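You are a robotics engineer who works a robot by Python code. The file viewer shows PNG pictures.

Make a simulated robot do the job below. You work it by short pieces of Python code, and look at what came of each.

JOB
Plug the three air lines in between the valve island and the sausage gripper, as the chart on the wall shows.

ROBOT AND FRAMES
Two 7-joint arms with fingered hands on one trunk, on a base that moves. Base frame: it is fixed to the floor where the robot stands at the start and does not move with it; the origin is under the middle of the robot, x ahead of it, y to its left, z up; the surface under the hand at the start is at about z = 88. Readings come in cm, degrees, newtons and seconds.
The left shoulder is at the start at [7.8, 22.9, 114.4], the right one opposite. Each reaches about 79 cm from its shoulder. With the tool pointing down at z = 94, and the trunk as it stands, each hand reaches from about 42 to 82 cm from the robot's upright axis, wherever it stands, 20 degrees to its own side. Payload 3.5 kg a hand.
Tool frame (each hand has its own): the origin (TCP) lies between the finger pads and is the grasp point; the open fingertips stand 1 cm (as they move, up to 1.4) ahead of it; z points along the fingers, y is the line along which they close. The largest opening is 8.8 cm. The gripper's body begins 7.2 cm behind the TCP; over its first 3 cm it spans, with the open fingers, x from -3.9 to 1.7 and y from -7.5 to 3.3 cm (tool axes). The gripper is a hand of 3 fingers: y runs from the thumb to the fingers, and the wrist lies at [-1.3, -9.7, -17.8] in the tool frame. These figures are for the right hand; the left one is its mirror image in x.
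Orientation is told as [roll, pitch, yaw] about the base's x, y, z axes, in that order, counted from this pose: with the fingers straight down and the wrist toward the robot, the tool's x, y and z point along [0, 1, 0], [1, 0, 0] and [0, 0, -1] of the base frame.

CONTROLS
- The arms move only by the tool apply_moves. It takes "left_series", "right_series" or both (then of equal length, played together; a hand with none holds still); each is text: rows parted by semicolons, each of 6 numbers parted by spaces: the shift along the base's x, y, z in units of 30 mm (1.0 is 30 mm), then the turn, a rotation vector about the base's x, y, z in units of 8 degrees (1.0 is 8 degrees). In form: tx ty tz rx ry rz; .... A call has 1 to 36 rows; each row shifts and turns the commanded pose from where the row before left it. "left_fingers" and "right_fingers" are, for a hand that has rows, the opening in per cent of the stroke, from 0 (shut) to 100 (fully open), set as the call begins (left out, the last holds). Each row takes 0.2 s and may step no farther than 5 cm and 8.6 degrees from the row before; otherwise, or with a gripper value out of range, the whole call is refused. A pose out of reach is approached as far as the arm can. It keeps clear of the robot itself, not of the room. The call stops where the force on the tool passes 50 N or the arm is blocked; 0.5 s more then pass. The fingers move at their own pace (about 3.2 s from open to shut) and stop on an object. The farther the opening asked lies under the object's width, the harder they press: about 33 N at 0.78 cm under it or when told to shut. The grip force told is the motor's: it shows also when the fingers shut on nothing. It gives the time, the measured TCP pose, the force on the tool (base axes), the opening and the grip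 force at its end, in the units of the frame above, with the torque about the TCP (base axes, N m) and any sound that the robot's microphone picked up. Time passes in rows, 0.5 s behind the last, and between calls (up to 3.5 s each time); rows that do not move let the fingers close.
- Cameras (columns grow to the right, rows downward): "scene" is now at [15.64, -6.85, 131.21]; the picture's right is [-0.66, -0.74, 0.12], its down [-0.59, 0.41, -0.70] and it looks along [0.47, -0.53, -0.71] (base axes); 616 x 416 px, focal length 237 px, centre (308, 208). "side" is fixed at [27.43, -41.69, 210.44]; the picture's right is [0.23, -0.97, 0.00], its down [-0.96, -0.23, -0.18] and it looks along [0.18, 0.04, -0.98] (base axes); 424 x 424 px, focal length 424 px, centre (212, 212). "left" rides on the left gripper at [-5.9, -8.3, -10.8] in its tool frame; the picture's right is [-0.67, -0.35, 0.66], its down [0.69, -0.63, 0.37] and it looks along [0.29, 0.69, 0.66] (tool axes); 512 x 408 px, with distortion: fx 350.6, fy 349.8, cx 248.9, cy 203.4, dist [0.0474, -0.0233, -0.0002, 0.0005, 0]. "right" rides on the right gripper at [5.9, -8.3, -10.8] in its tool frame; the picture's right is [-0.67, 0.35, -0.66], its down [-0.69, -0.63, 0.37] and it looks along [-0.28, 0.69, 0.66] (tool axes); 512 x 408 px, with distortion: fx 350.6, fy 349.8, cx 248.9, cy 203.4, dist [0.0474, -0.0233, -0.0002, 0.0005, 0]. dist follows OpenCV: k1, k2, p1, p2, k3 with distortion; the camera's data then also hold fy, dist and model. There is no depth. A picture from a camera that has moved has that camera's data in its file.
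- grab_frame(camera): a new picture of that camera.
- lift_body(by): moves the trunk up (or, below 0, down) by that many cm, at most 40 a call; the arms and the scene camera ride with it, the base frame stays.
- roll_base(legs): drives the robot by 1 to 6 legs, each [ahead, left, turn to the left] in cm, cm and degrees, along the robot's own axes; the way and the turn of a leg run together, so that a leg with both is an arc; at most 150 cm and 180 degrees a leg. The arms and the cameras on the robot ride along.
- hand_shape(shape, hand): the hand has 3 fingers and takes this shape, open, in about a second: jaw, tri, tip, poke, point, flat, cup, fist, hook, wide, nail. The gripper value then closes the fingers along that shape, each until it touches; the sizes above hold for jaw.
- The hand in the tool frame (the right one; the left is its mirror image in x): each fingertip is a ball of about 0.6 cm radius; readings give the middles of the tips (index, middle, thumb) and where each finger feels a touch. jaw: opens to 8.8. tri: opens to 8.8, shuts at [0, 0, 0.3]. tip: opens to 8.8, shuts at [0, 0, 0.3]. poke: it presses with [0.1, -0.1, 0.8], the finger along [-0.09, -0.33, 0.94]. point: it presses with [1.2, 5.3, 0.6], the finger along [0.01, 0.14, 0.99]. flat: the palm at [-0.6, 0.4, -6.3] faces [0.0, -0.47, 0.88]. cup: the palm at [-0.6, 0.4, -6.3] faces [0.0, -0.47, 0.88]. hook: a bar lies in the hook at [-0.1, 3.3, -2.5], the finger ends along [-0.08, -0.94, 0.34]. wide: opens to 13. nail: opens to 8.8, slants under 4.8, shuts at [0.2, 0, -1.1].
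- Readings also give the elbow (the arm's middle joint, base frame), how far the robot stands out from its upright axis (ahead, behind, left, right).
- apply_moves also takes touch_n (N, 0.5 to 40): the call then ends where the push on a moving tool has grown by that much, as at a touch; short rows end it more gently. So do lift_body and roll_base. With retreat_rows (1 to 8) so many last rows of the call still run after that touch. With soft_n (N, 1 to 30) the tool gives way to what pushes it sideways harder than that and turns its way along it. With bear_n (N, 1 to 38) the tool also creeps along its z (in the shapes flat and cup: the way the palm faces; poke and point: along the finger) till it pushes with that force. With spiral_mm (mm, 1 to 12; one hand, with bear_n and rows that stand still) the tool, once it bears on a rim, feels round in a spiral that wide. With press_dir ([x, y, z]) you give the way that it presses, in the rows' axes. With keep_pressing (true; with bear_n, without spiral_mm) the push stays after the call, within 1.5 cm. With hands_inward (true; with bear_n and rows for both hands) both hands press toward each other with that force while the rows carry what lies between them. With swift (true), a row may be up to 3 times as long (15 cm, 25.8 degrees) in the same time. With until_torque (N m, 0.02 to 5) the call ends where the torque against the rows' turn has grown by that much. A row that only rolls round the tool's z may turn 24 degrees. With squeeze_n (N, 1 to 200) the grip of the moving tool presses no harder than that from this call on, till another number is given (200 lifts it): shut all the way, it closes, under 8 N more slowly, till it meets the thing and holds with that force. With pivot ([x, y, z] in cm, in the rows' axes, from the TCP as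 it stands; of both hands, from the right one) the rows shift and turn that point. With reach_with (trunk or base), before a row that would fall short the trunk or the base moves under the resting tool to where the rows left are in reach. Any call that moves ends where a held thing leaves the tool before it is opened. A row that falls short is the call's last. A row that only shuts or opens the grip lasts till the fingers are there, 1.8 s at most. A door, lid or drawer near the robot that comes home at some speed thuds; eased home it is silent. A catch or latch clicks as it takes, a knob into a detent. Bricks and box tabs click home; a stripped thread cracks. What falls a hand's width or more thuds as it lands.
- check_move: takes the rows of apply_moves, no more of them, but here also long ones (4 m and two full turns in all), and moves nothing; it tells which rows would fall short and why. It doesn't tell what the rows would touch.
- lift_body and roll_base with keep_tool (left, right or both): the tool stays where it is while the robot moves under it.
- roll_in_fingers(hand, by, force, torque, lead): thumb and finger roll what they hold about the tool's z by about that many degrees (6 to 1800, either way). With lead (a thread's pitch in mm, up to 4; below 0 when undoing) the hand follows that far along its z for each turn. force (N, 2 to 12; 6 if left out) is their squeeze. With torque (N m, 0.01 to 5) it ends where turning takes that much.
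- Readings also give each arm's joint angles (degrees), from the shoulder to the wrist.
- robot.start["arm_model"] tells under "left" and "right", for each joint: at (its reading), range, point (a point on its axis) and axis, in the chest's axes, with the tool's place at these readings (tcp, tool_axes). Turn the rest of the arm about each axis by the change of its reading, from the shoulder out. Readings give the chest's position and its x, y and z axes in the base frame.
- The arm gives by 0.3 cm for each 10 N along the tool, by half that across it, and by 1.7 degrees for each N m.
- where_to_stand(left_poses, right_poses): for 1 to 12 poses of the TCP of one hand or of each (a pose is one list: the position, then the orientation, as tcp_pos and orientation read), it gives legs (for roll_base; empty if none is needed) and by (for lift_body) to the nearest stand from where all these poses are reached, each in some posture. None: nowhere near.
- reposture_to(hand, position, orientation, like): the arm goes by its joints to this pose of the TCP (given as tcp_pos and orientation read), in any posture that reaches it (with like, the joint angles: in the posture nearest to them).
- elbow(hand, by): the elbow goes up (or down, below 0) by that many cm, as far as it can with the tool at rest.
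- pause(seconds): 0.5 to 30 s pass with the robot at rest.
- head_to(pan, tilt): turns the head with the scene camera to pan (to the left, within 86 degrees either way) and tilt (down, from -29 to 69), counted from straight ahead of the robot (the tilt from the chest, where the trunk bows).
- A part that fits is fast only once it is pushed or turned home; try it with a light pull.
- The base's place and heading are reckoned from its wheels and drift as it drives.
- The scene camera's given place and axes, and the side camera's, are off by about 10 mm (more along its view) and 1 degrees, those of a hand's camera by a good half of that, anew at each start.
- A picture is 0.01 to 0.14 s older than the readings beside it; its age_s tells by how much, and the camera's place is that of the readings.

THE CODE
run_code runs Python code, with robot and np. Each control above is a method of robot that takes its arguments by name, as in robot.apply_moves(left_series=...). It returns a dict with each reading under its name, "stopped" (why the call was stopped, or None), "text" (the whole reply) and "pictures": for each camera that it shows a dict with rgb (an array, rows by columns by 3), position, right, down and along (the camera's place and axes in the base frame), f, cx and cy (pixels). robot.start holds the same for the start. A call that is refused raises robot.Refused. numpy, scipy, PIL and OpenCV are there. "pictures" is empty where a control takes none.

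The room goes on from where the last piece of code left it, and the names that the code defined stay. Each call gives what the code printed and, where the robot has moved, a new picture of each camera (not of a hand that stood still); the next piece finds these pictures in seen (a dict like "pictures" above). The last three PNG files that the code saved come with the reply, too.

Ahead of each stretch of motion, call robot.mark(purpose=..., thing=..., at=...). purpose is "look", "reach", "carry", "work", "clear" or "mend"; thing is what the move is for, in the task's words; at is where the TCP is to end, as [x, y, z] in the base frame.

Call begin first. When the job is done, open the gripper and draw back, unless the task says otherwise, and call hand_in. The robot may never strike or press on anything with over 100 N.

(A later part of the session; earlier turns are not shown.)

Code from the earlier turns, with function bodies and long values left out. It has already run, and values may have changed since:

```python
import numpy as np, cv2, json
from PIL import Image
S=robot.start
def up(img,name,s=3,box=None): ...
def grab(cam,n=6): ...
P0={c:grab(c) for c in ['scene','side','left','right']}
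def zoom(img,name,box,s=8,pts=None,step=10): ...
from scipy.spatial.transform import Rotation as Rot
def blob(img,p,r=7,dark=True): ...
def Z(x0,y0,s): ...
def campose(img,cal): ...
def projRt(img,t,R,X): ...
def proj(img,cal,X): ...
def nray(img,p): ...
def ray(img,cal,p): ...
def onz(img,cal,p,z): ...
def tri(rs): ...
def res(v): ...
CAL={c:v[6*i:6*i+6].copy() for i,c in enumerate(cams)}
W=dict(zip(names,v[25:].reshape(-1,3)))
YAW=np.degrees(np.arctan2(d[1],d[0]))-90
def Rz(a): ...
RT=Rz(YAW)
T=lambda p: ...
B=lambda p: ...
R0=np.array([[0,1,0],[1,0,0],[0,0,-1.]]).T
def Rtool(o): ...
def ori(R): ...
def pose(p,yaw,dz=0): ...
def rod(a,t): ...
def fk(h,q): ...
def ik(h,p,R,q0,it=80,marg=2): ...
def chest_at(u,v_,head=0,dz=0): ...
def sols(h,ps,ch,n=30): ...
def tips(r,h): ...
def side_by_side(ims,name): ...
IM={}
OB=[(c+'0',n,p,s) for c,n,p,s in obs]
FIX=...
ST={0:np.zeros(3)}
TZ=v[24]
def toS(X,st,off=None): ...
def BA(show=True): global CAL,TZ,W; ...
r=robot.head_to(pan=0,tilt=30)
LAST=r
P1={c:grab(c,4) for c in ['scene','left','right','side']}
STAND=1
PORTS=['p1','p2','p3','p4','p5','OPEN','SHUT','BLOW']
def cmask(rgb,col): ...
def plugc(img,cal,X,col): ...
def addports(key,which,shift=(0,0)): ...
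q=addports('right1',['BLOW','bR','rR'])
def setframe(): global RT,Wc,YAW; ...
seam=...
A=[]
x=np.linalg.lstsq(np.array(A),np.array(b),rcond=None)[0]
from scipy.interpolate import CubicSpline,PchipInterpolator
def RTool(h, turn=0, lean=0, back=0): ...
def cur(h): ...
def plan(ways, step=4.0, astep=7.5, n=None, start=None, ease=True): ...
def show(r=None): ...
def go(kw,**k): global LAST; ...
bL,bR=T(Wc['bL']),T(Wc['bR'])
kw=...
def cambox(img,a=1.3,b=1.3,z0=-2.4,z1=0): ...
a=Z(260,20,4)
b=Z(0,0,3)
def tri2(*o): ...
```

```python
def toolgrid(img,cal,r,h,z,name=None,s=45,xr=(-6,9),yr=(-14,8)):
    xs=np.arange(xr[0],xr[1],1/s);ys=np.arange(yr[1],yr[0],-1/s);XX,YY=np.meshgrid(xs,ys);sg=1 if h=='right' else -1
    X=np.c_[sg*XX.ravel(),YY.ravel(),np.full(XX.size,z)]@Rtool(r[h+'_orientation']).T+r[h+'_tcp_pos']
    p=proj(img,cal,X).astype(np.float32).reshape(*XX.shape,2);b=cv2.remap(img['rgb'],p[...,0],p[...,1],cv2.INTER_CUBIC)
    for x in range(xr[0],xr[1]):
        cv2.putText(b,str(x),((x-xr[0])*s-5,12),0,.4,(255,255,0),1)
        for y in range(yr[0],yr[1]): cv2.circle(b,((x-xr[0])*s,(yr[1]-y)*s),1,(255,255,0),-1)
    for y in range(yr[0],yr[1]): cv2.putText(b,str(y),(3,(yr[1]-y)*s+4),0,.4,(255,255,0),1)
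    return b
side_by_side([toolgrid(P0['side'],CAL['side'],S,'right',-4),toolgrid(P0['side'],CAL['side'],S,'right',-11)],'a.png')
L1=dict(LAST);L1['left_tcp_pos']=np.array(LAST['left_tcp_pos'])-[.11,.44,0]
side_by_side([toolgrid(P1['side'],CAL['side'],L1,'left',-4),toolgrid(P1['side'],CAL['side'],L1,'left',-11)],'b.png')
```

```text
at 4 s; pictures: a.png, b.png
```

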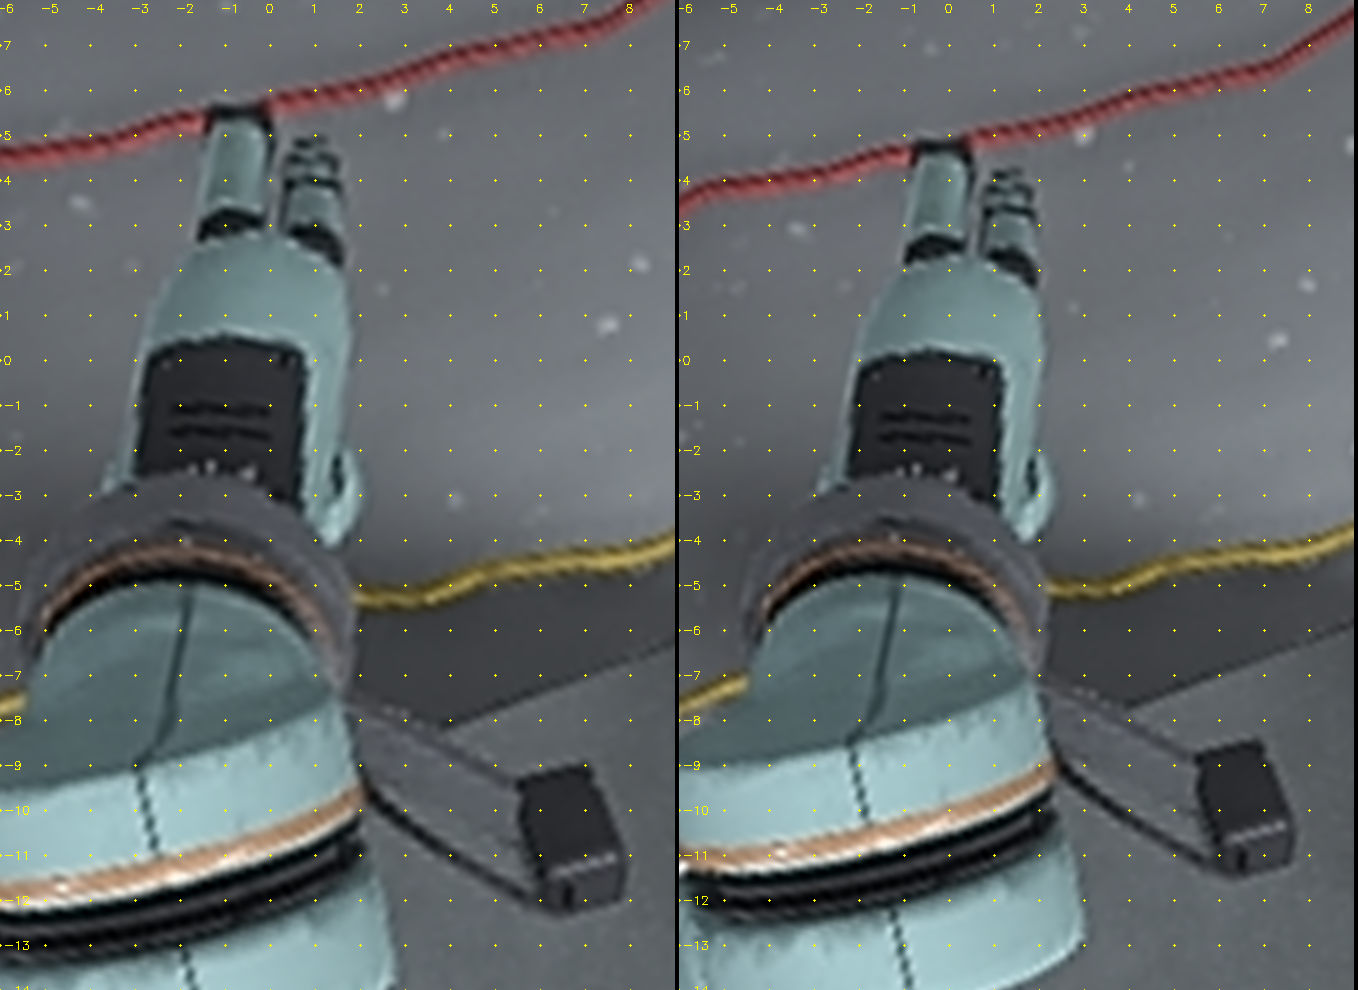

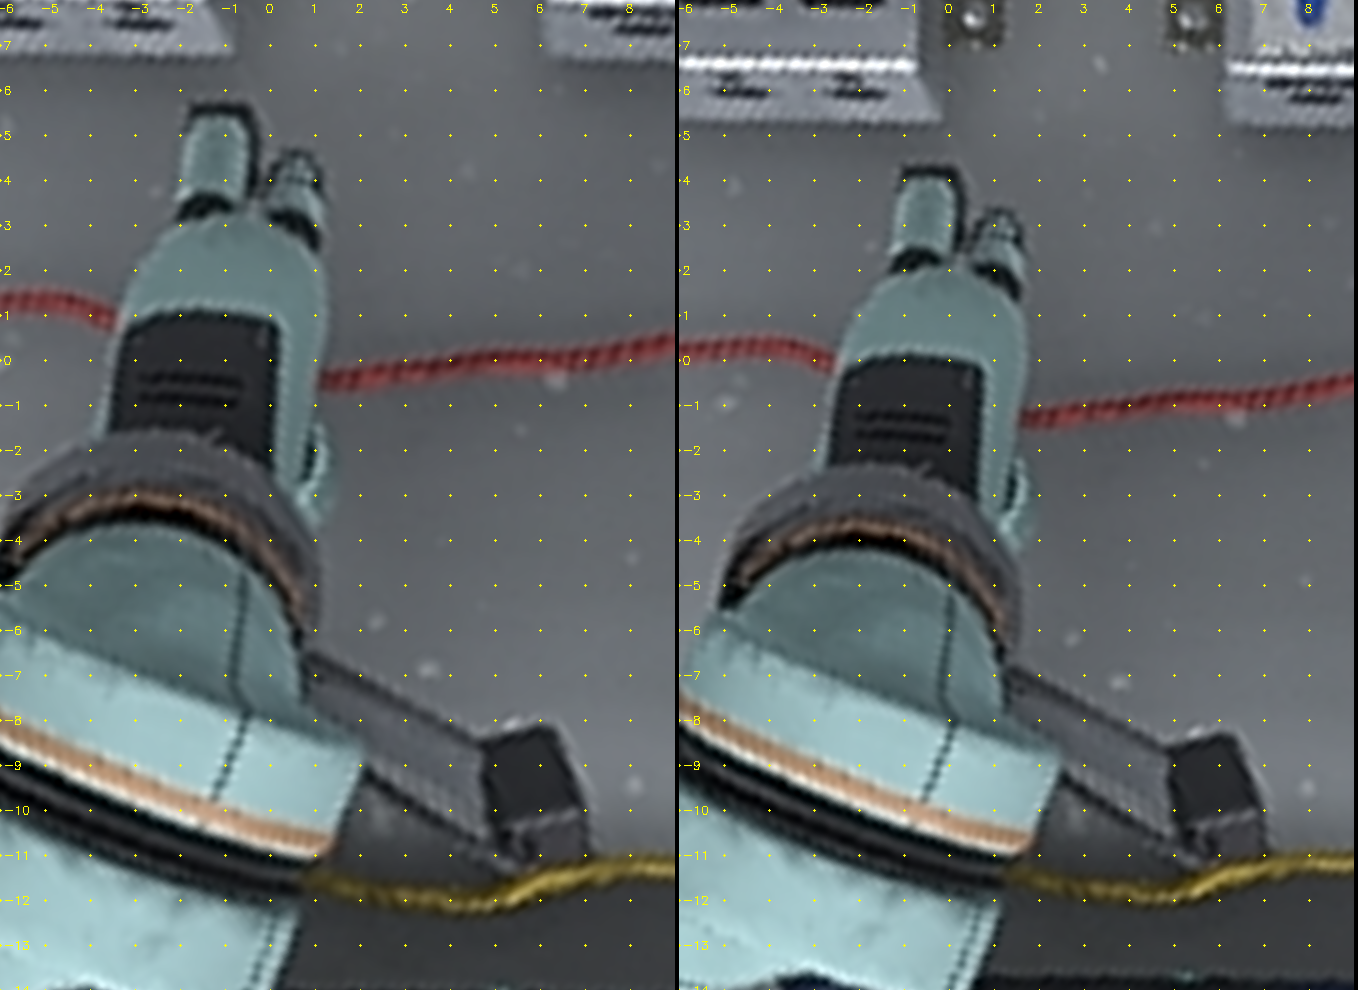

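```python
RL=RTool('left',0,10,5);RR=RTool('right',6,8,5)
w={'left':[((62,8,114),RTool('left',0,5,3)),(bL+[-2,-.3,5.5],RL)],'right':[((62,-58,112),RTool('right',3,4,3)),(bR+[-2,-.5,5.5],RR)]}
w2={'left':w['left']+[(bL+[0,-.5,.2],RL)],'right':w['right']+[(bR+[0,.5,.2],RR)]}
print(robot.check_move(**plan(w2))['text'])
kw=plan(w);c=robot.check_move(**kw);print(c['text'])
if c['text'].startswith('every row'):
    robot.mark(purpose='reach',thing='both plugs of the blue air line',at=[float(x) for x in Wc['bR']])
    go(kw,left_fingers=35,right_fingers=35);print(LAST['text']);print(w['left'][-1][0],w['right'][-1][0],ori(RL),ori(RR))
```

```text
right hand would fall short: row 16, 17, 18, 19 (row 16: joint 1, 2 at its end (1 is at the shoulder); short by 1.9 cm and 0.0 degrees; another posture of the arm reaches the last pose; with reach_with the robot looks for a place from which the rows are in reach)
left fingertips at the last pose, as now bent (base frame): [[85.3, -12.8, 89.2], [85.8, -11.5, 89.3], [76.1, -9.0, 88.5]]
right fingertips at the last pose, as now bent (base frame): [[62.8, -76.2, 89.4], [62.5, -77.5, 89.5], [53.1, -74.3, 88.7]]
right hand would fall short: row 16, 17 (row 16: joint 1, 2 at its end (1 is at the shoulder); short by 3.4 cm and 1.0 degrees; another posture of the arm reaches the last pose; with reach_with the robot looks for a place from which the rows are in reach)
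left fingertips at the last pose, as now bent (base frame): [[83.4, -11.9, 94.5], [84.0, -10.6, 94.6], [74.3, -8.1, 93.8]]
right fingertips at the last pose, as now bent (base frame): [[60.5, -76.4, 94.7], [60.3, -77.8, 94.8], [50.8, -74.5, 94.0]]
at 4 s; pictures: scene, side
```

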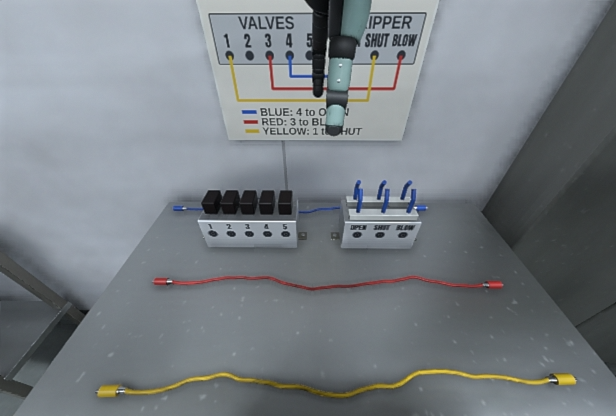

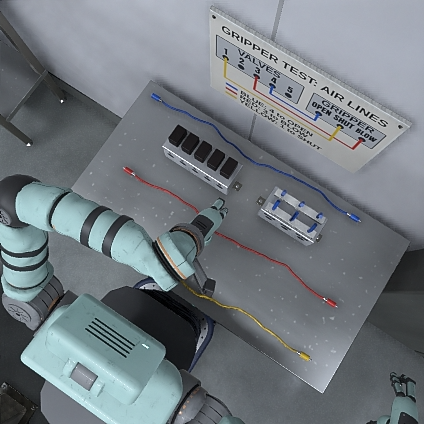

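```python
def chest(): return np.array(LAST['chest position']),np.array(LAST['chest axes']).T
for mid in[(55,-50,120),(55,-45,122),(50,-58,106),(52,-52,110),(60,-50,125),(48,-62,104)]:
    w3={'left':w2['left'],'right':[(mid,RTool('right',3,4,3))]+w2['right'][1:]}
    print(mid,robot.check_move(**plan(w3))['text'].split('\n')[0])
o=[x for x in sols('right',list(B([58,-58,114]))+list(ori(RTool('right',3,4,3))),chest(),80) if x[1][5]<0]
for x in o[:25]: print(round(x[0]),np.round(x[1]),np.round(x[2]))
```

```text
(55, -50, 120) right hand would fall short: row 17, 18, 19, 20 (row 17: joint 1, 2 at its end (1 is at the shoulder); short by 1.7 cm and 0.0 degrees; another posture of the arm reaches the last pose; with reach_with the robot looks for a place from which the rows are in reach)
(55, -45, 122) right hand would fall short: row 18, 19, 20, 21 (row 18: joint 1, 2 at its end (1 is at the shoulder); short by 2.4 cm and 0.0 degrees; another posture of the arm reaches the last pose; with reach_with the robot looks for a place from which the rows are in reach)
(50, -58, 106) every row is in reach
(52, -52, 110) right hand would fall short: row 16, 17, 18, 19 (row 16: joint 1, 2 at its end (1 is at the shoulder); short by 0.9 cm and 0.0 degrees; another posture of the arm reaches the last pose; with reach_with the robot looks for a place from which the rows are in reach)
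(60, -50, 125) right hand would fall short: row 18, 19, 20, 21 (row 18: joint 1, 2 at its end (1 is at the shoulder); short by 3.1 cm and 0.0 degrees; another posture of the arm reaches the last pose; with reach_with the robot looks for a place from which the rows are in reach)
(48, -62, 104) every row is in reach
35 [  51.   85.    2.  109.  118. -117.   66.] [ 29. -71. 113.]
35 [ 56. 100. -14. 109. 118. -96.  58.] [ 25. -72. 119.]
35 [ 57. 101. -15. 109. 118. -95.  57.] [ 25. -72. 119.]
34 [  52.   78.    7.  109.  120. -130.   72.] [ 31. -70. 111.]
33 [ 89. 107. -54. 111. 118. -86.  53.] [ 23. -71. 122.]
33 [-32. 114.  65. 104. 119. -81.  50.] [ 22. -70. 124.]
32 [-27. 115.  59. 104. 119. -80.  50.] [ 22. -70. 124.]
32 [110. 107. -76. 112. 117. -84.  53.] [ 23. -71. 123.]
32 [ 137.  108. -104.  112.  115.  -82.   52.] [ 22. -71. 124.]
32 [-19. 115.  50. 104. 120. -79.  50.] [ 22. -70. 124.]
32 [-13. 115.  45. 105. 120. -79.  49.] [ 22. -70. 124.]
31 [-10. 116.  41. 105. 120. -78.  49.] [ 22. -70. 125.]
31 [ -4. 116.  34. 105. 121. -77.  49.] [ 22. -70. 125.]
29 [  3. 118.  26. 106. 122. -75.  48.] [ 21. -69. 126.]
28 [  7. 119.  22. 106. 122. -74.  47.] [ 21. -69. 126.]
28 [-38. 114.  70. 104. 118. -81.  51.] [ 22. -70. 124.]
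24 [ 136.    1.  103.  112.  -47. -106.  -55.] [ 42. -31. 128.]
24 [-42. 114.  75. 104. 118. -82.  51.] [ 22. -70. 124.]
24 [ 135.    1.  103.  112.  -46. -107.  -54.] [ 42. -31. 128.]
21 [149.   6. 117. 112. -64. -86. -64.] [ 38. -31. 134.]
20 [ 17. 127.   6. 107. 127. -63.  41.] [ 20. -67. 129.]
19 [ 17. 128.   4. 107. 127. -62.  40.] [ 20. -67. 130.]
17 [ 17. 130.   3. 107. 129. -60.  38.] [ 20. -66. 130.]
16 [-50. 114.  83. 104. 117. -82.  51.] [ 22. -70. 123.]
15 [-51. 114.  85. 104. 117. -82.  51.] [ 22. -70. 123.]
at 4 s; pictures: scene, side
```

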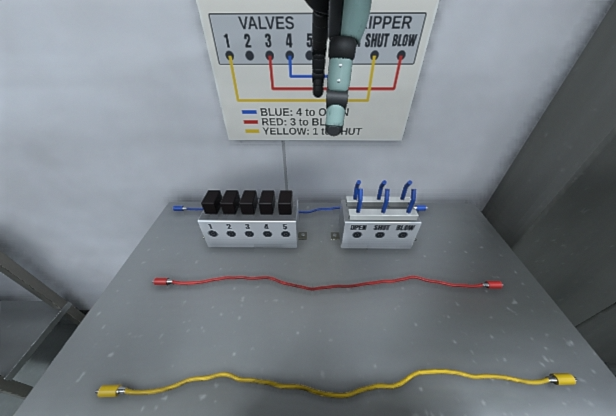

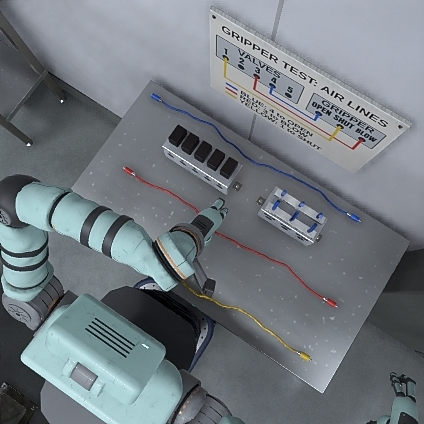

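```python
p4,pO=T(Wc['p4']),T(Wc['OPEN'])
w={'left':[((60,6,115),RTool('left',0,5,3)),(bL+[-2,-.3,5.5],RL)],'right':[((50,-61,105),RTool('right',3,4,3)),(bR+[-2,-.5,5.5],RR)]}
kw=plan(w)
rest={'left':[(bL+[0,-.5,.2],RL),(bL+[-1,-1,26],RTool('left',0,10,15)),((58,15,114),RTool('left',25,10,15)),((55,-2,102),RTool('left',70,10,5)),(p4+[-2,0,0],RTool('left',90,10,0))],
      'right':[(bR+[0,.5,.2],RR),(bR+[-1,0,26],RTool('right',6,8,15)),((58,-51,114),RTool('right',25,8,15)),((55,-39,102),RTool('right',70,8,5)),(pO+[-2,0,0],RTool('right',90,8,0))]}
k2=plan(rest,step=8,astep=15,start={h:(B(w[h][-1][0]),w[h][-1][1]) for h in w})
kk={k:kw[k]+'; '+k2[k] for k in kw};print(len(kk['left_series'].split(';')))
c=robot.check_move(**kk);print(c['text'])
if c['text'].startswith('every row'):
    robot.mark(purpose='reach',thing='both plugs of the blue air line',at=[float(x) for x in Wc['bR']])
    go(kw,left_fingers=35,right_fingers=35);print(LAST['text']);print(w['left'][-1][0],w['right'][-1][0],ori(RL),ori(RR))
```

```text
31
every row is in reach
left fingertips at the last pose, as now bent (base frame): [[54.5, -35.7, 92.8], [55.7, -36.3, 92.9], [58.3, -26.5, 92.9]]
right fingertips at the last pose, as now bent (base frame): [[50.6, -45.9, 92.8], [52.0, -46.3, 92.8], [47.7, -55.4, 92.9]]
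t 8.5 stopped: None {"left joints allow a turn about the tool's z of": [70.0, -100.0], "right joints allow a turn about the tool's z of": [100.0, -70.0]}
left [77.67 17.52 94.43] [ 9.9  -5.    0.16] F [-0.2   0.25  0.6 ] M [0.01 0.   0.02] w 2.99 g 0.0 q [ 92.  70. -87.  78.  82. -56.  54.] tips [[-0.45, 2.08, 0.25], [0.96, 2.04, 0.33], [-0.02, -2.21, 0.31]]
right [ 78.18 -52.17  94.49] [-8.1  -5.    6.26] F [0.52 0.61 0.  ] M [-0.03  0.01  0.  ] w 3.01 g 0.1 q [ 63.  55. -30.  78.  71. -82.  42.] tips [[0.5, 2.06, 0.21], [-0.86, 2.18, 0.37], [-0.02, -2.21, 0.36]]
time_s: 8.5
left_tcp_pos: [79.0, -9.9, 94.43]
left_orientation: [9.9, -5.0, -19.7]
left_wrist_force: [-0.1, 0.3, 0.6]
left_ft_torque: [0.01, 0.0, 0.02]
left_width: 2.99
left_gripper_force: 0.0
left_shape: jaw
left_fingertips: [[-0.45, 2.08, 0.25], [0.96, 2.04, 0.33], [-0.02, -2.21, 0.31]]
left_joint angles: [92.4, 70.4, -86.6, 78.4, 81.7, -55.7, 54.4]
left_elbow: [45.63, 10.66, 116.6]
right_tcp_pos: [55.81, -75.62, 94.49]
right_orientation: [-8.1, -5.0, -13.6]
right_wrist_force: [0.7, 0.4, 0.0]
right_ft_torque: [-0.02, 0.02, 0.0]
right_width: 3.01
right_gripper_force: 0.1
right_shape: jaw
right_fingertips: [[0.5, 2.06, 0.21], [-0.86, 2.18, 0.37], [-0.02, -2.21, 0.36]]
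right_joint angles: [63.1, 54.9, -30.2, 78.4, 71.0, -82.5, 41.9]
right_elbow: [16.96, -72.11, 104.25]
left joints allow a turn about the tool's z of: [70.0, -100.0]
right joints allow a turn about the tool's z of: [100.0, -70.0]
trunk travel left (down, up): [-19.5, 26.0]
robot x, y, heading: [2.92, -21.36, -19.6]
stands out: [73.2, 24.4, 51.6, 50.4]
chest position: [5.27, -22.32, 111.6]
chest axes: [[0.927, -0.3281, -0.1816], [0.3336, 0.9427, 0.0], [0.1712, -0.0606, 0.9834]]
head pan, tilt: [-0.1, 30.1]
[77.68 17.5  94.19] [ 78.24 -52.31  94.45] [ 10.    -5.   -19.86] [ -8.    -5.   -13.86]
at 8 s; pictures: scene, right, left, side
```

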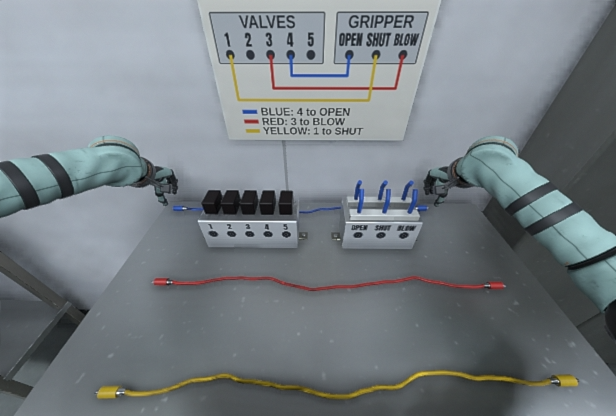

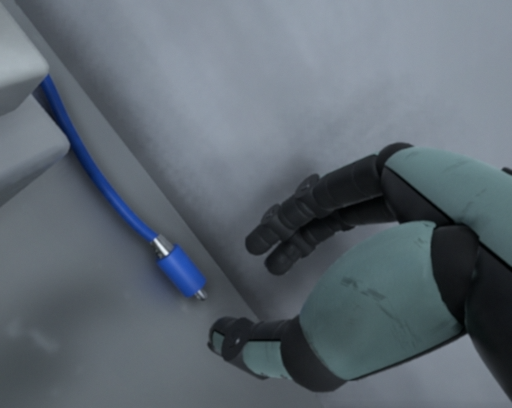

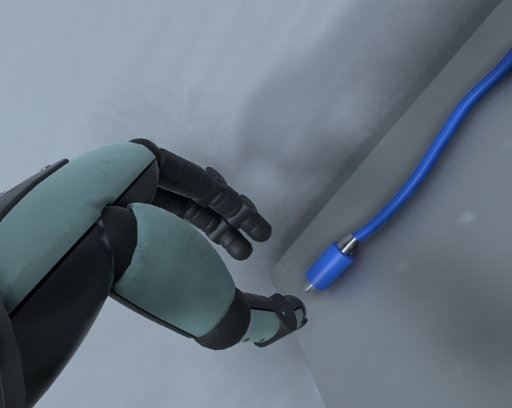

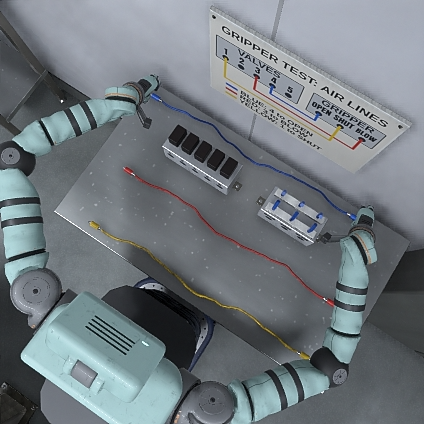

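```python
P2={c:grab(c,4) for c in ['left','right','side']}
for c in('left','right'): IM[c+'2']=dict(P2[c],cam=c,stand=1)
def circ(c,a,r,n=48):
    a=a/np.linalg.norm(a);e=np.cross(a,[0,0,1.]);e/=np.linalg.norm(e);f=np.cross(a,e);t=np.linspace(0,2*np.pi,n,endpoint=False)
    return c+r*(np.outer(np.cos(t),e)+np.outer(np.sin(t),f))
PL,PR=2.6,.8
def plugrings(c,a): return [circ(c+a*PL/2,a,PR),circ(c-a*PL/2,a,PR),circ(c+a*(PL/2+.8),a,.3),circ(c-a*(PL/2+1.),a,.45)]
def overlay(img,cal,rings,box,s=8,pts=None):
    b=zoom(img,None,box,s,pts);x0,y0=max(0,box[0]),max(0,box[1])
    for R in rings:
        for p in (proj(img,cal,R)-[x0,y0]+.5)*s: cv2.circle(b,(int(p[0]),int(p[1])),1,(0,255,0),-1)
    return b
def dirv(yaw,el=0): return B([np.cos(np.radians(yaw))*np.cos(np.radians(el)),np.sin(np.radians(yaw))*np.cos(np.radians(el)),np.sin(np.radians(el))])
Image.fromarray(overlay(P2['left'],CAL['left'],plugrings(Wc['bL'],dirv(90)),(210,190,380,350),8,proj(P2['left'],CAL['left'],tips(LAST,'left')))).save('a.png')
Image.fromarray(overlay(P2['right'],CAL['right'],plugrings(Wc['bR'],dirv(-87)),(135,205,305,365),8,proj(P2['right'],CAL['right'],tips(LAST,'right')))).save('b.png')
side_by_side([zoom(P2['side'],None,(110,60,190,140),8),zoom(P2['side'],None,(300,190,390,270),8)],'c.png')
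```

```text
at 8 s; pictures: a.png, b.png, c.png
```

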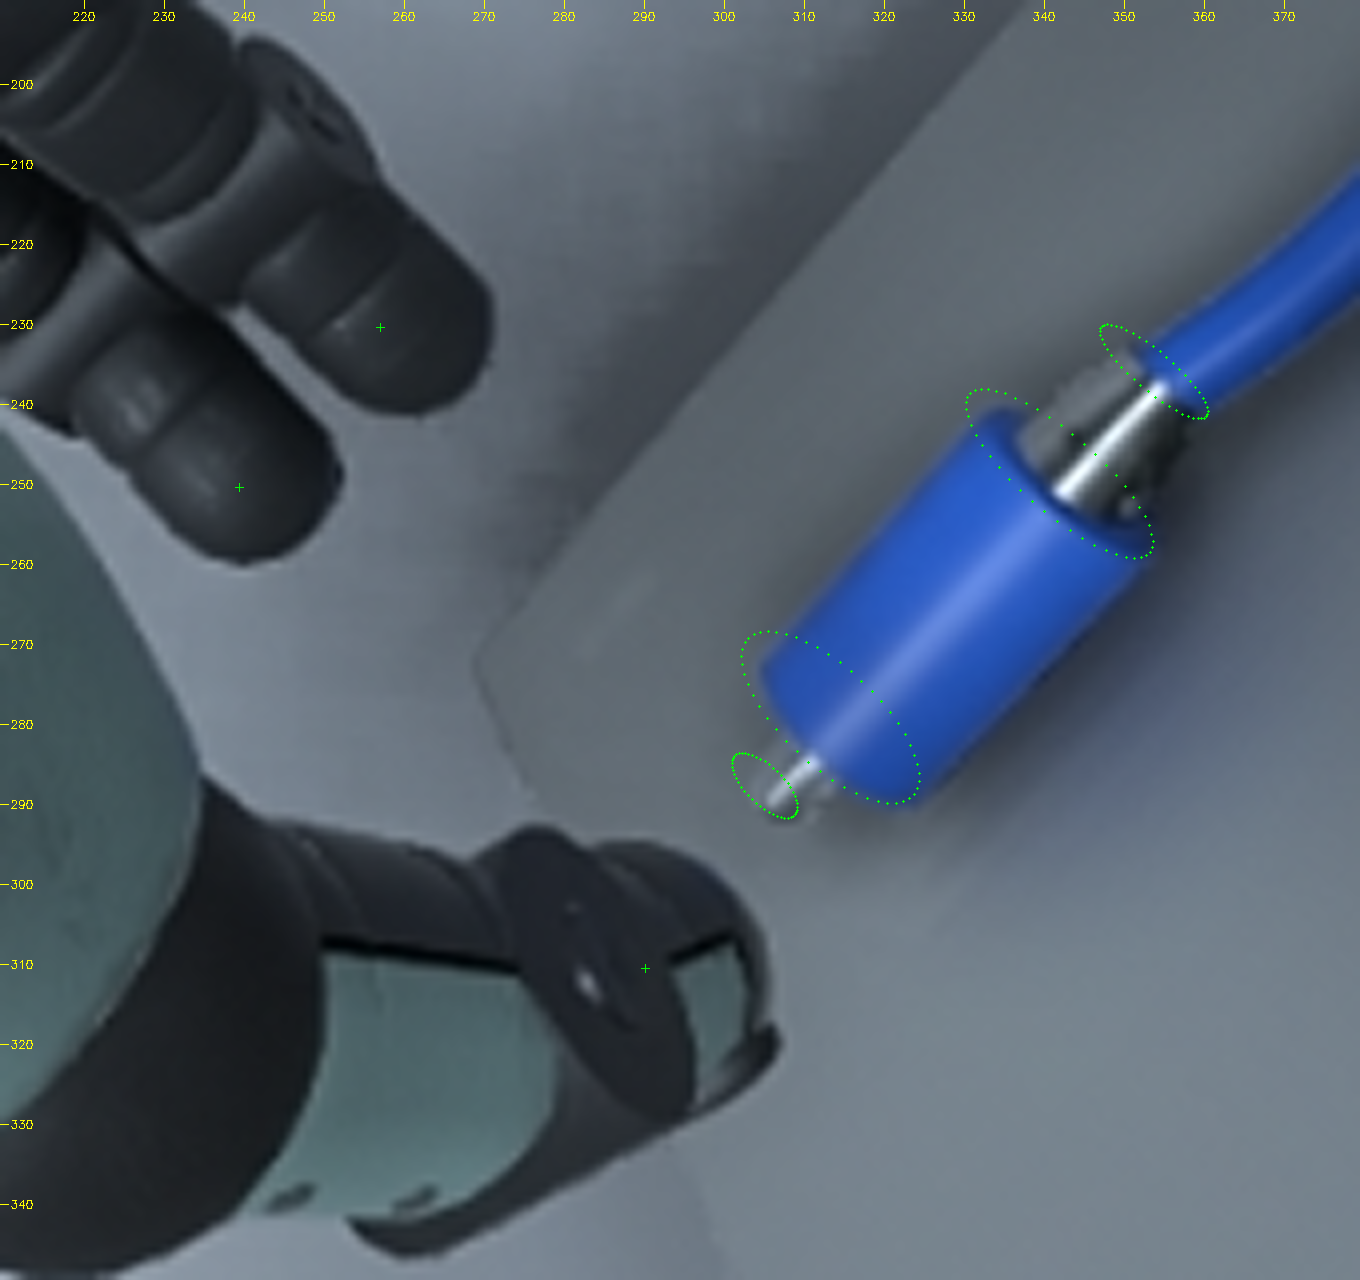

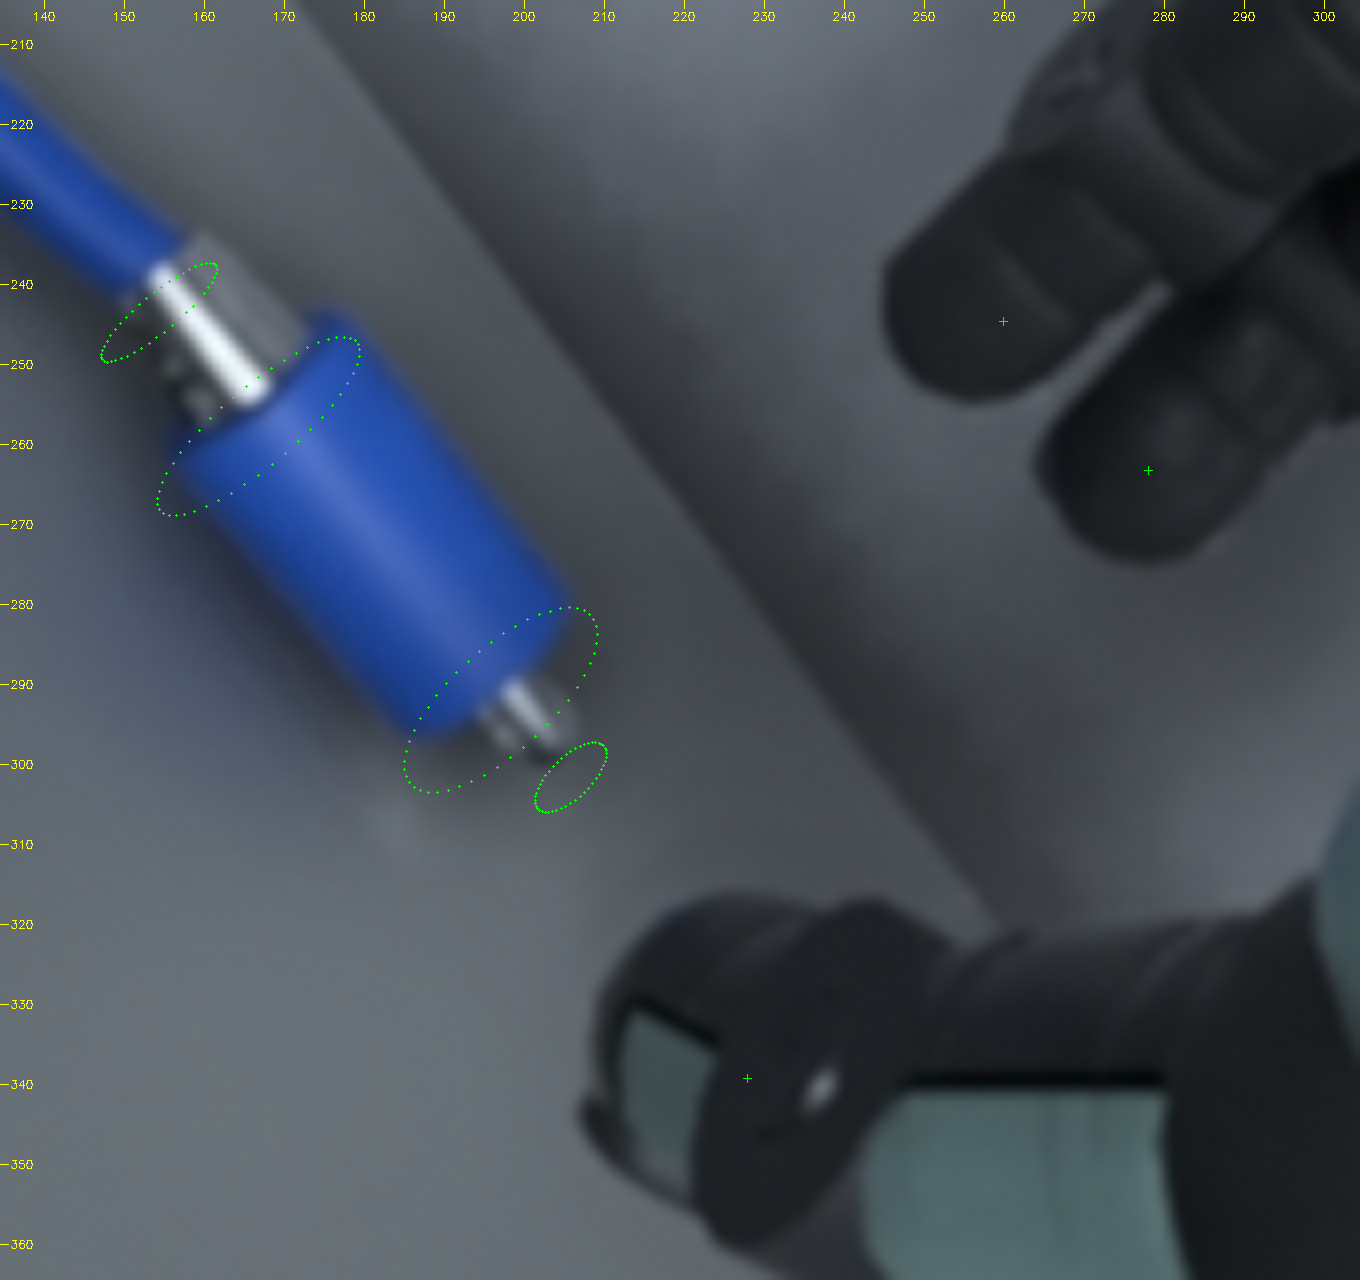

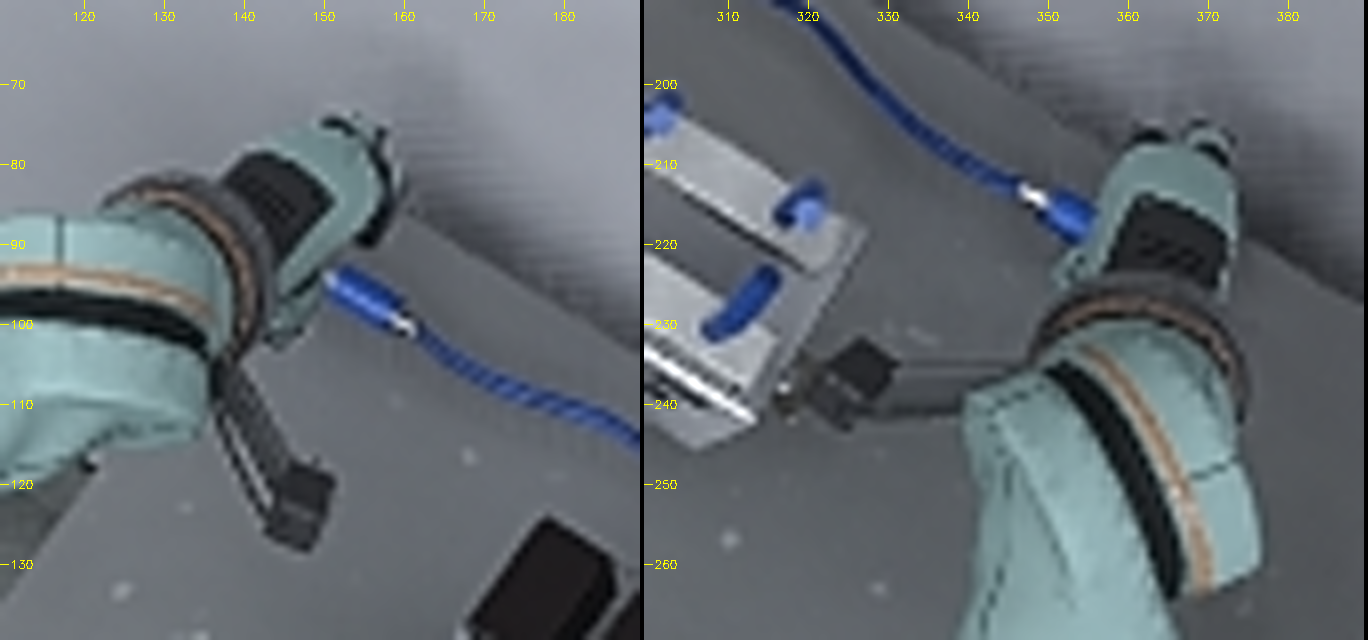

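```python
tr,tl=tips(LAST,'right'),tips(LAST,'left')
FIX+=[('left2',tl[0],(259.3,229.7),2.),('left2',tl[1],(240.5,248.5),2.),('left2',tl[2],(289.5,310.5),3.),('right2',tr[0],(257,242.8),2.),('right2',tr[1],(277,262.5),2.),('right2',tr[2],(227,334.5),3.)]
OB+=[('left2','bL',np.array([329.3,265.]),1.),('right2','bR',np.array([181.3,270.3]),1.),('left2','tBL',np.array([267.5,273.]),2.)]
BA();setframe();print(YAW)
for n in PORTS+['bL','bR','rL','rR','yL','yR']: print(n,T(Wc[n]))
for h,pp in(('left',[(330,243),(305,273),(353.5,259),(326,288.5)]),('right',[(178,245),(206,279),(156,262),(184,295)])):
    X=[T(onz(P2[h],CAL[h],p,TZ+.75)) for p in pp];print(h,[np.degrees(np.arctan2(*(X[i+1]-X[i])[1::-1])) for i in(0,2)])
print(T(onz(P2['left'],CAL['left'],(329.3,265),TZ+.75)),T(onz(P2['right'],CAL['right'],(181.3,270.3),TZ+.75)))
```

```text
{'scene': array([ 0.67, -0.45, -0.76,  0.03, -0.24, -0.23]), 'side': array([-0.28, -0.68,  0.37, -0.09, -0.04,  0.2 ]), 'left': array([-0.33, -0.08, -0.84,  0.12, -0.21,  0.4 ]), 'right': array([-0.42, -0.59,  0.41,  0.32, -0.24, -0.01])} table 87.94 {0: array([0., 0., 0.]), 1: array([0.09, 0.52, 0.25])}
sd table 0.24377516426226814 sd p4 [0.18 0.11 0.21]
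fix [('right0', array([-0.4, -1.8])), ('right0', array([-0.5, -1. ])), ('left0', array([1.6, 0.5])), ('left0', array([ 1. , -0.1])), ('scene0', array([ 0.1, -0.1])), ('scene0', array([ 0.9, -1.1])), ('left2', array([-1.1,  0.2])), ('left2', array([-0.1,  1.5])), ('left2', array([ 2.1, -0.1])), ('right2', array([2. , 0.3])), ('right2', array([ 0.3, -0.6])), ('right2', array([-0.3,  3.1]))]
-19.757580317856096
p1 [65.89  2.27 92.85]
p2 [65.89 -1.95 92.85]
p3 [65.87 -6.16 92.85]
p4 [ 65.87 -10.36  92.85]
p5 [ 65.87 -14.56  92.85]
OPEN [ 65.85 -30.99  92.85]
SHUT [ 65.85 -36.2   92.85]
BLOW [ 65.89 -41.45  92.84]
bL [79.72 17.76 88.58]
bR [ 80.3  -51.85  88.91]
rL [55.9  11.17 88.86]
rR [ 55.75 -58.51  89.06]
yL [37.27  9.99 88.9 ]
yR [ 39.38 -59.64  89.  ]
left [np.float64(93.02460931987301), np.float64(91.4349357161893)]
right [np.float64(-88.31230594352456), np.float64(-89.01768434642833)]
[79.61 17.65 88.69] [ 80.51 -51.93  88.69]
at 8 s; pictures: none, as the robot has not moved
```

```python
gL=np.array([79.66,17.70-.48,89.0]);gR=np.array([80.38,-51.88+.48,89.05])
RL=RTool('left',-2,10,2);RR=RTool('right',4,7,3)
kw=plan({'left':[(gL+[-.1,0,2.2],RL),(gL,RL)],'right':[(gR+[-.1,-.1,2.2],RR),(gR,RR)]},step=.6,astep=2)
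robot.mark(purpose='reach',thing='both plugs of the blue air line',at=[float(x) for x in B(gR)])
go(kw,touch_n=3);print(LAST['text'][:400])
```

```text
t 11.9 stopped: stopped in row 12 (left hand): the force on the tool changed by as much as was asked; the commanded pose now lies on the row's line, as far along as the tool got {'right_touch': [None, [-0.99, 4.81, -2.74], None], "left joints allow a turn about the tool's z of": [50.0, -80.0], "right joints allow a turn about the tool's z of": [80.0, -50.0], 'stopped in row 12 (left hand)': "the force on the tool changed by as much as was asked; the commanded pose now lies on the row's line, as far along as the tool got"}
left [79.62 17.35 89.08] [ 9.8  -1.8   2.26] F [ 0.28  0.42 -0.6 ] M [-0.03 -0.   -0.01] w 3.07 g 0.1 q [ 88.  62. -87.  67.  83. -54.  51.] tips [[-0.45, 2.08, 0.25], [0.96, 2.04, 0.33], [-0.02, -2.21, 0.31]]
right [ 80.29 -51.52  89.27] [-7.   -3.1   3.46] F [-2.87 -0.29 -0.9 ] M [-0.02 -0.03 -0.03] w 3.01 g 0.0 q [ 64.  48. -33.  68.  66. -77.  40.] tips [[0.5, 2.06, 0.21], [-0.87, 2.1, 0.3], [-0.02, -2.21, 0.36]]
time_s: 11.9
left_tcp_pos: [80.8, -10.59, 89.08]
left_orientation: [9.8, -1.8, -17.5]
left_wrist_force: [0.4, 0.3, -0.6]
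left_ft_torque: [-0.03, 0.01, -0.01]
left_width: 3.07
left_gripper_force: 0.1
left_shape: jaw
left_fingertips: [[-0.45, 2.08, 0.25], [0.96, 2.04, 0.33], [-0.02, -2.21, 0.31]]
left_joint angles: [88.5, 62.0, -86.7, 66.6, 82.7, -53.7, 51.3]
left_elbow: [47.47, 7.21, 113.36]
right_
at 12 s; pictures: scene, right, left, side
```

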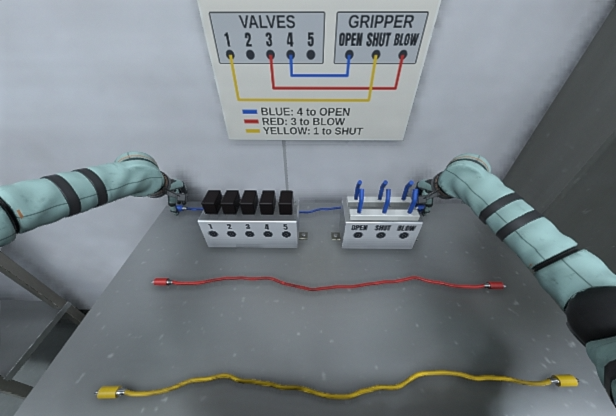

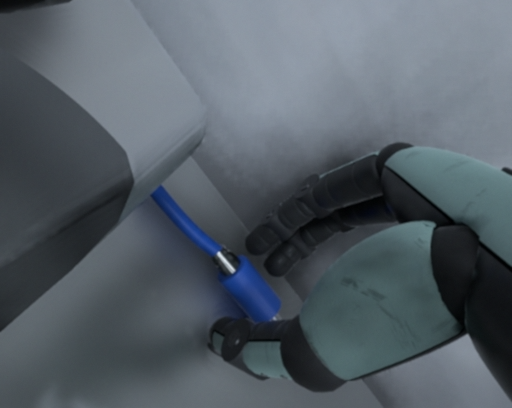

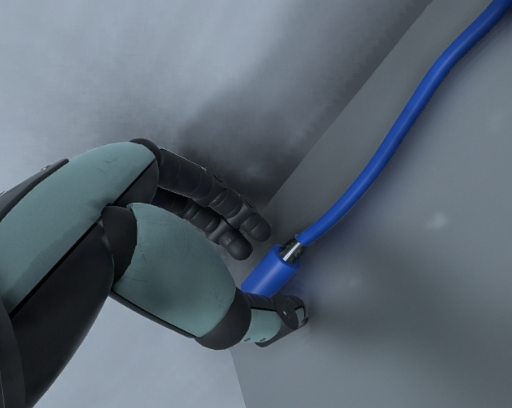

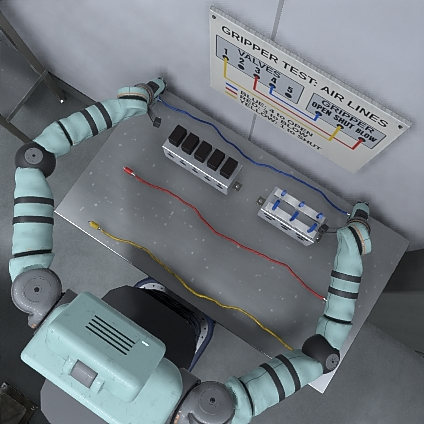

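```python
PR=.75
P3={c:grab(c,4) for c in ['left','right']}
side_by_side([overlay(P3['left'],CAL['left'],plugrings(B([79.66,17.7,88.7]),dirv(92)),(220,210,325,335),8,proj(P3['left'],CAL['left'],tips(LAST,'left'))),
overlay(P3['right'],CAL['right'],plugrings(B([80.38,-51.88,88.8]),dirv(-88.5)),(200,225,305,350),8,proj(P3['right'],CAL['right'],tips(LAST,'right')))],'a.png')
```

```text
at 12 s; pictures: a.png
```

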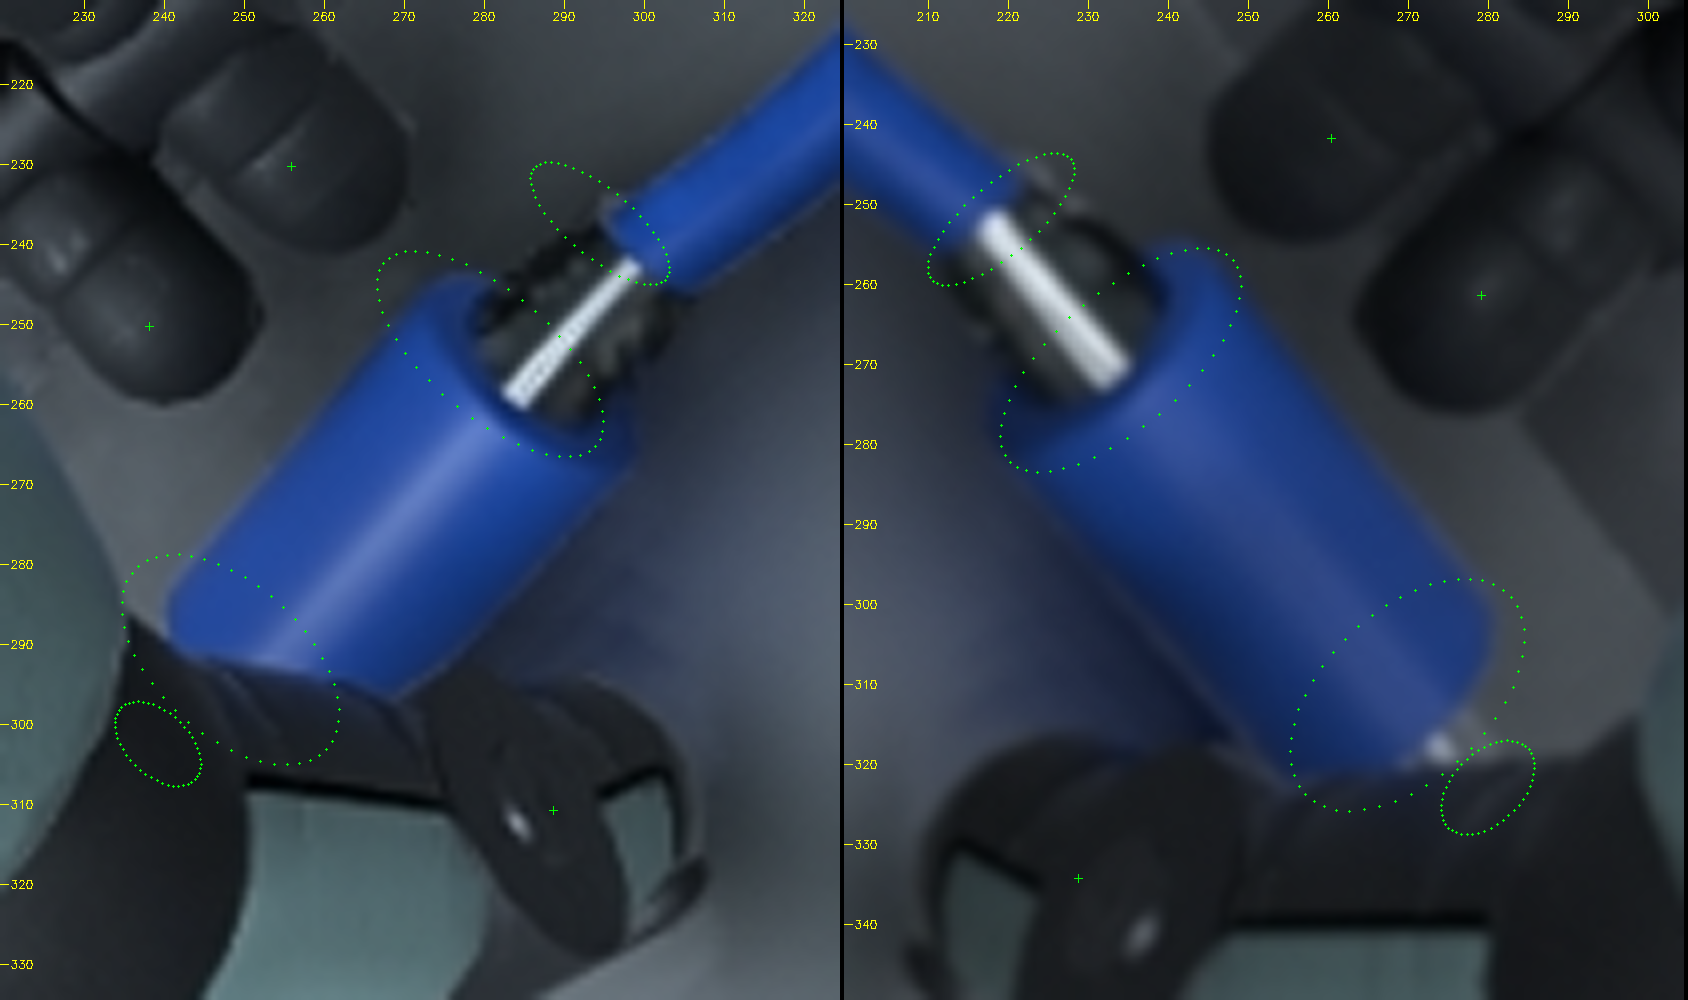

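```python
def rows(*ds):
    return '; '.join(' '.join('%.4f'%x for x in np.r_[B(d[:3])/3,B(d[3:])/8 if len(d)>3 else [0,0,0]]) for d in ds)
Z3=(0,0,0)
go(dict(left_series=rows((-.08,-.12,0),*[Z3]*6),right_series=rows((-.05,.2,-.18),*[Z3]*6)),left_fingers=0,right_fingers=0)
P3={c:grab(c,4) for c in ['left','right']}
side_by_side([overlay(P3['left'],CAL['left'],plugrings(B([79.55,17.67,88.7]),dirv(92)),(220,210,325,335),8,proj(P3['left'],CAL['left'],tips(LAST,'left'))),
overlay(P3['right'],CAL['right'],plugrings(B([80.3,-51.76,88.75]),dirv(-88.5)),(200,225,305,350),8,proj(P3['right'],CAL['right'],tips(LAST,'right')))],'a.png')
```

```text
t 14.3 stopped: None {'left_mean force': [0.14, 0.03, 1.46], 'left_touch': [[-0.55, 0.54, 0.4], [0.81, 0.7, 0.35], [0.14, -0.78, 0.34]], 'right_mean force': [0.14, -0.01, 0.34], 'right_touch': [[0.47, 0.57, 0.28], [-0.53, 0.58, 0.38], [-0.01, -0.83, 0.2]], "left joints allow a turn about the tool's z of": [50.0, -80.0], "right joints allow a turn about the tool's z of": [80.0, -50.0]}
left [79.56 17.08 89.06] [ 9.8  -1.9   2.36] F [-0.55  0.34  1.1 ] M [0.02 0.01 0.02] w 0.61 g 33.4 q [ 88.  62. -87.  67.  82. -54.  52.] tips [[-0.57, 0.89, 0.37], [0.81, 1.08, 0.31], [0.11, -1.1, 0.13]]
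right [ 80.24 -51.28  89.03] [-7.1  -3.    3.56] F [1.07 0.28 1.2 ] M [-0.01 -0.04  0.03] w 0.65 g 33.0 q [ 64.  48. -33.  68.  65. -77.  40.] tips [[0.47, 0.89, 0.25], [-0.56, 0.88, 0.32], [0.03, -1.24, 0.19]]
at 14 s; pictures: scene, right, left, side, a.png
```

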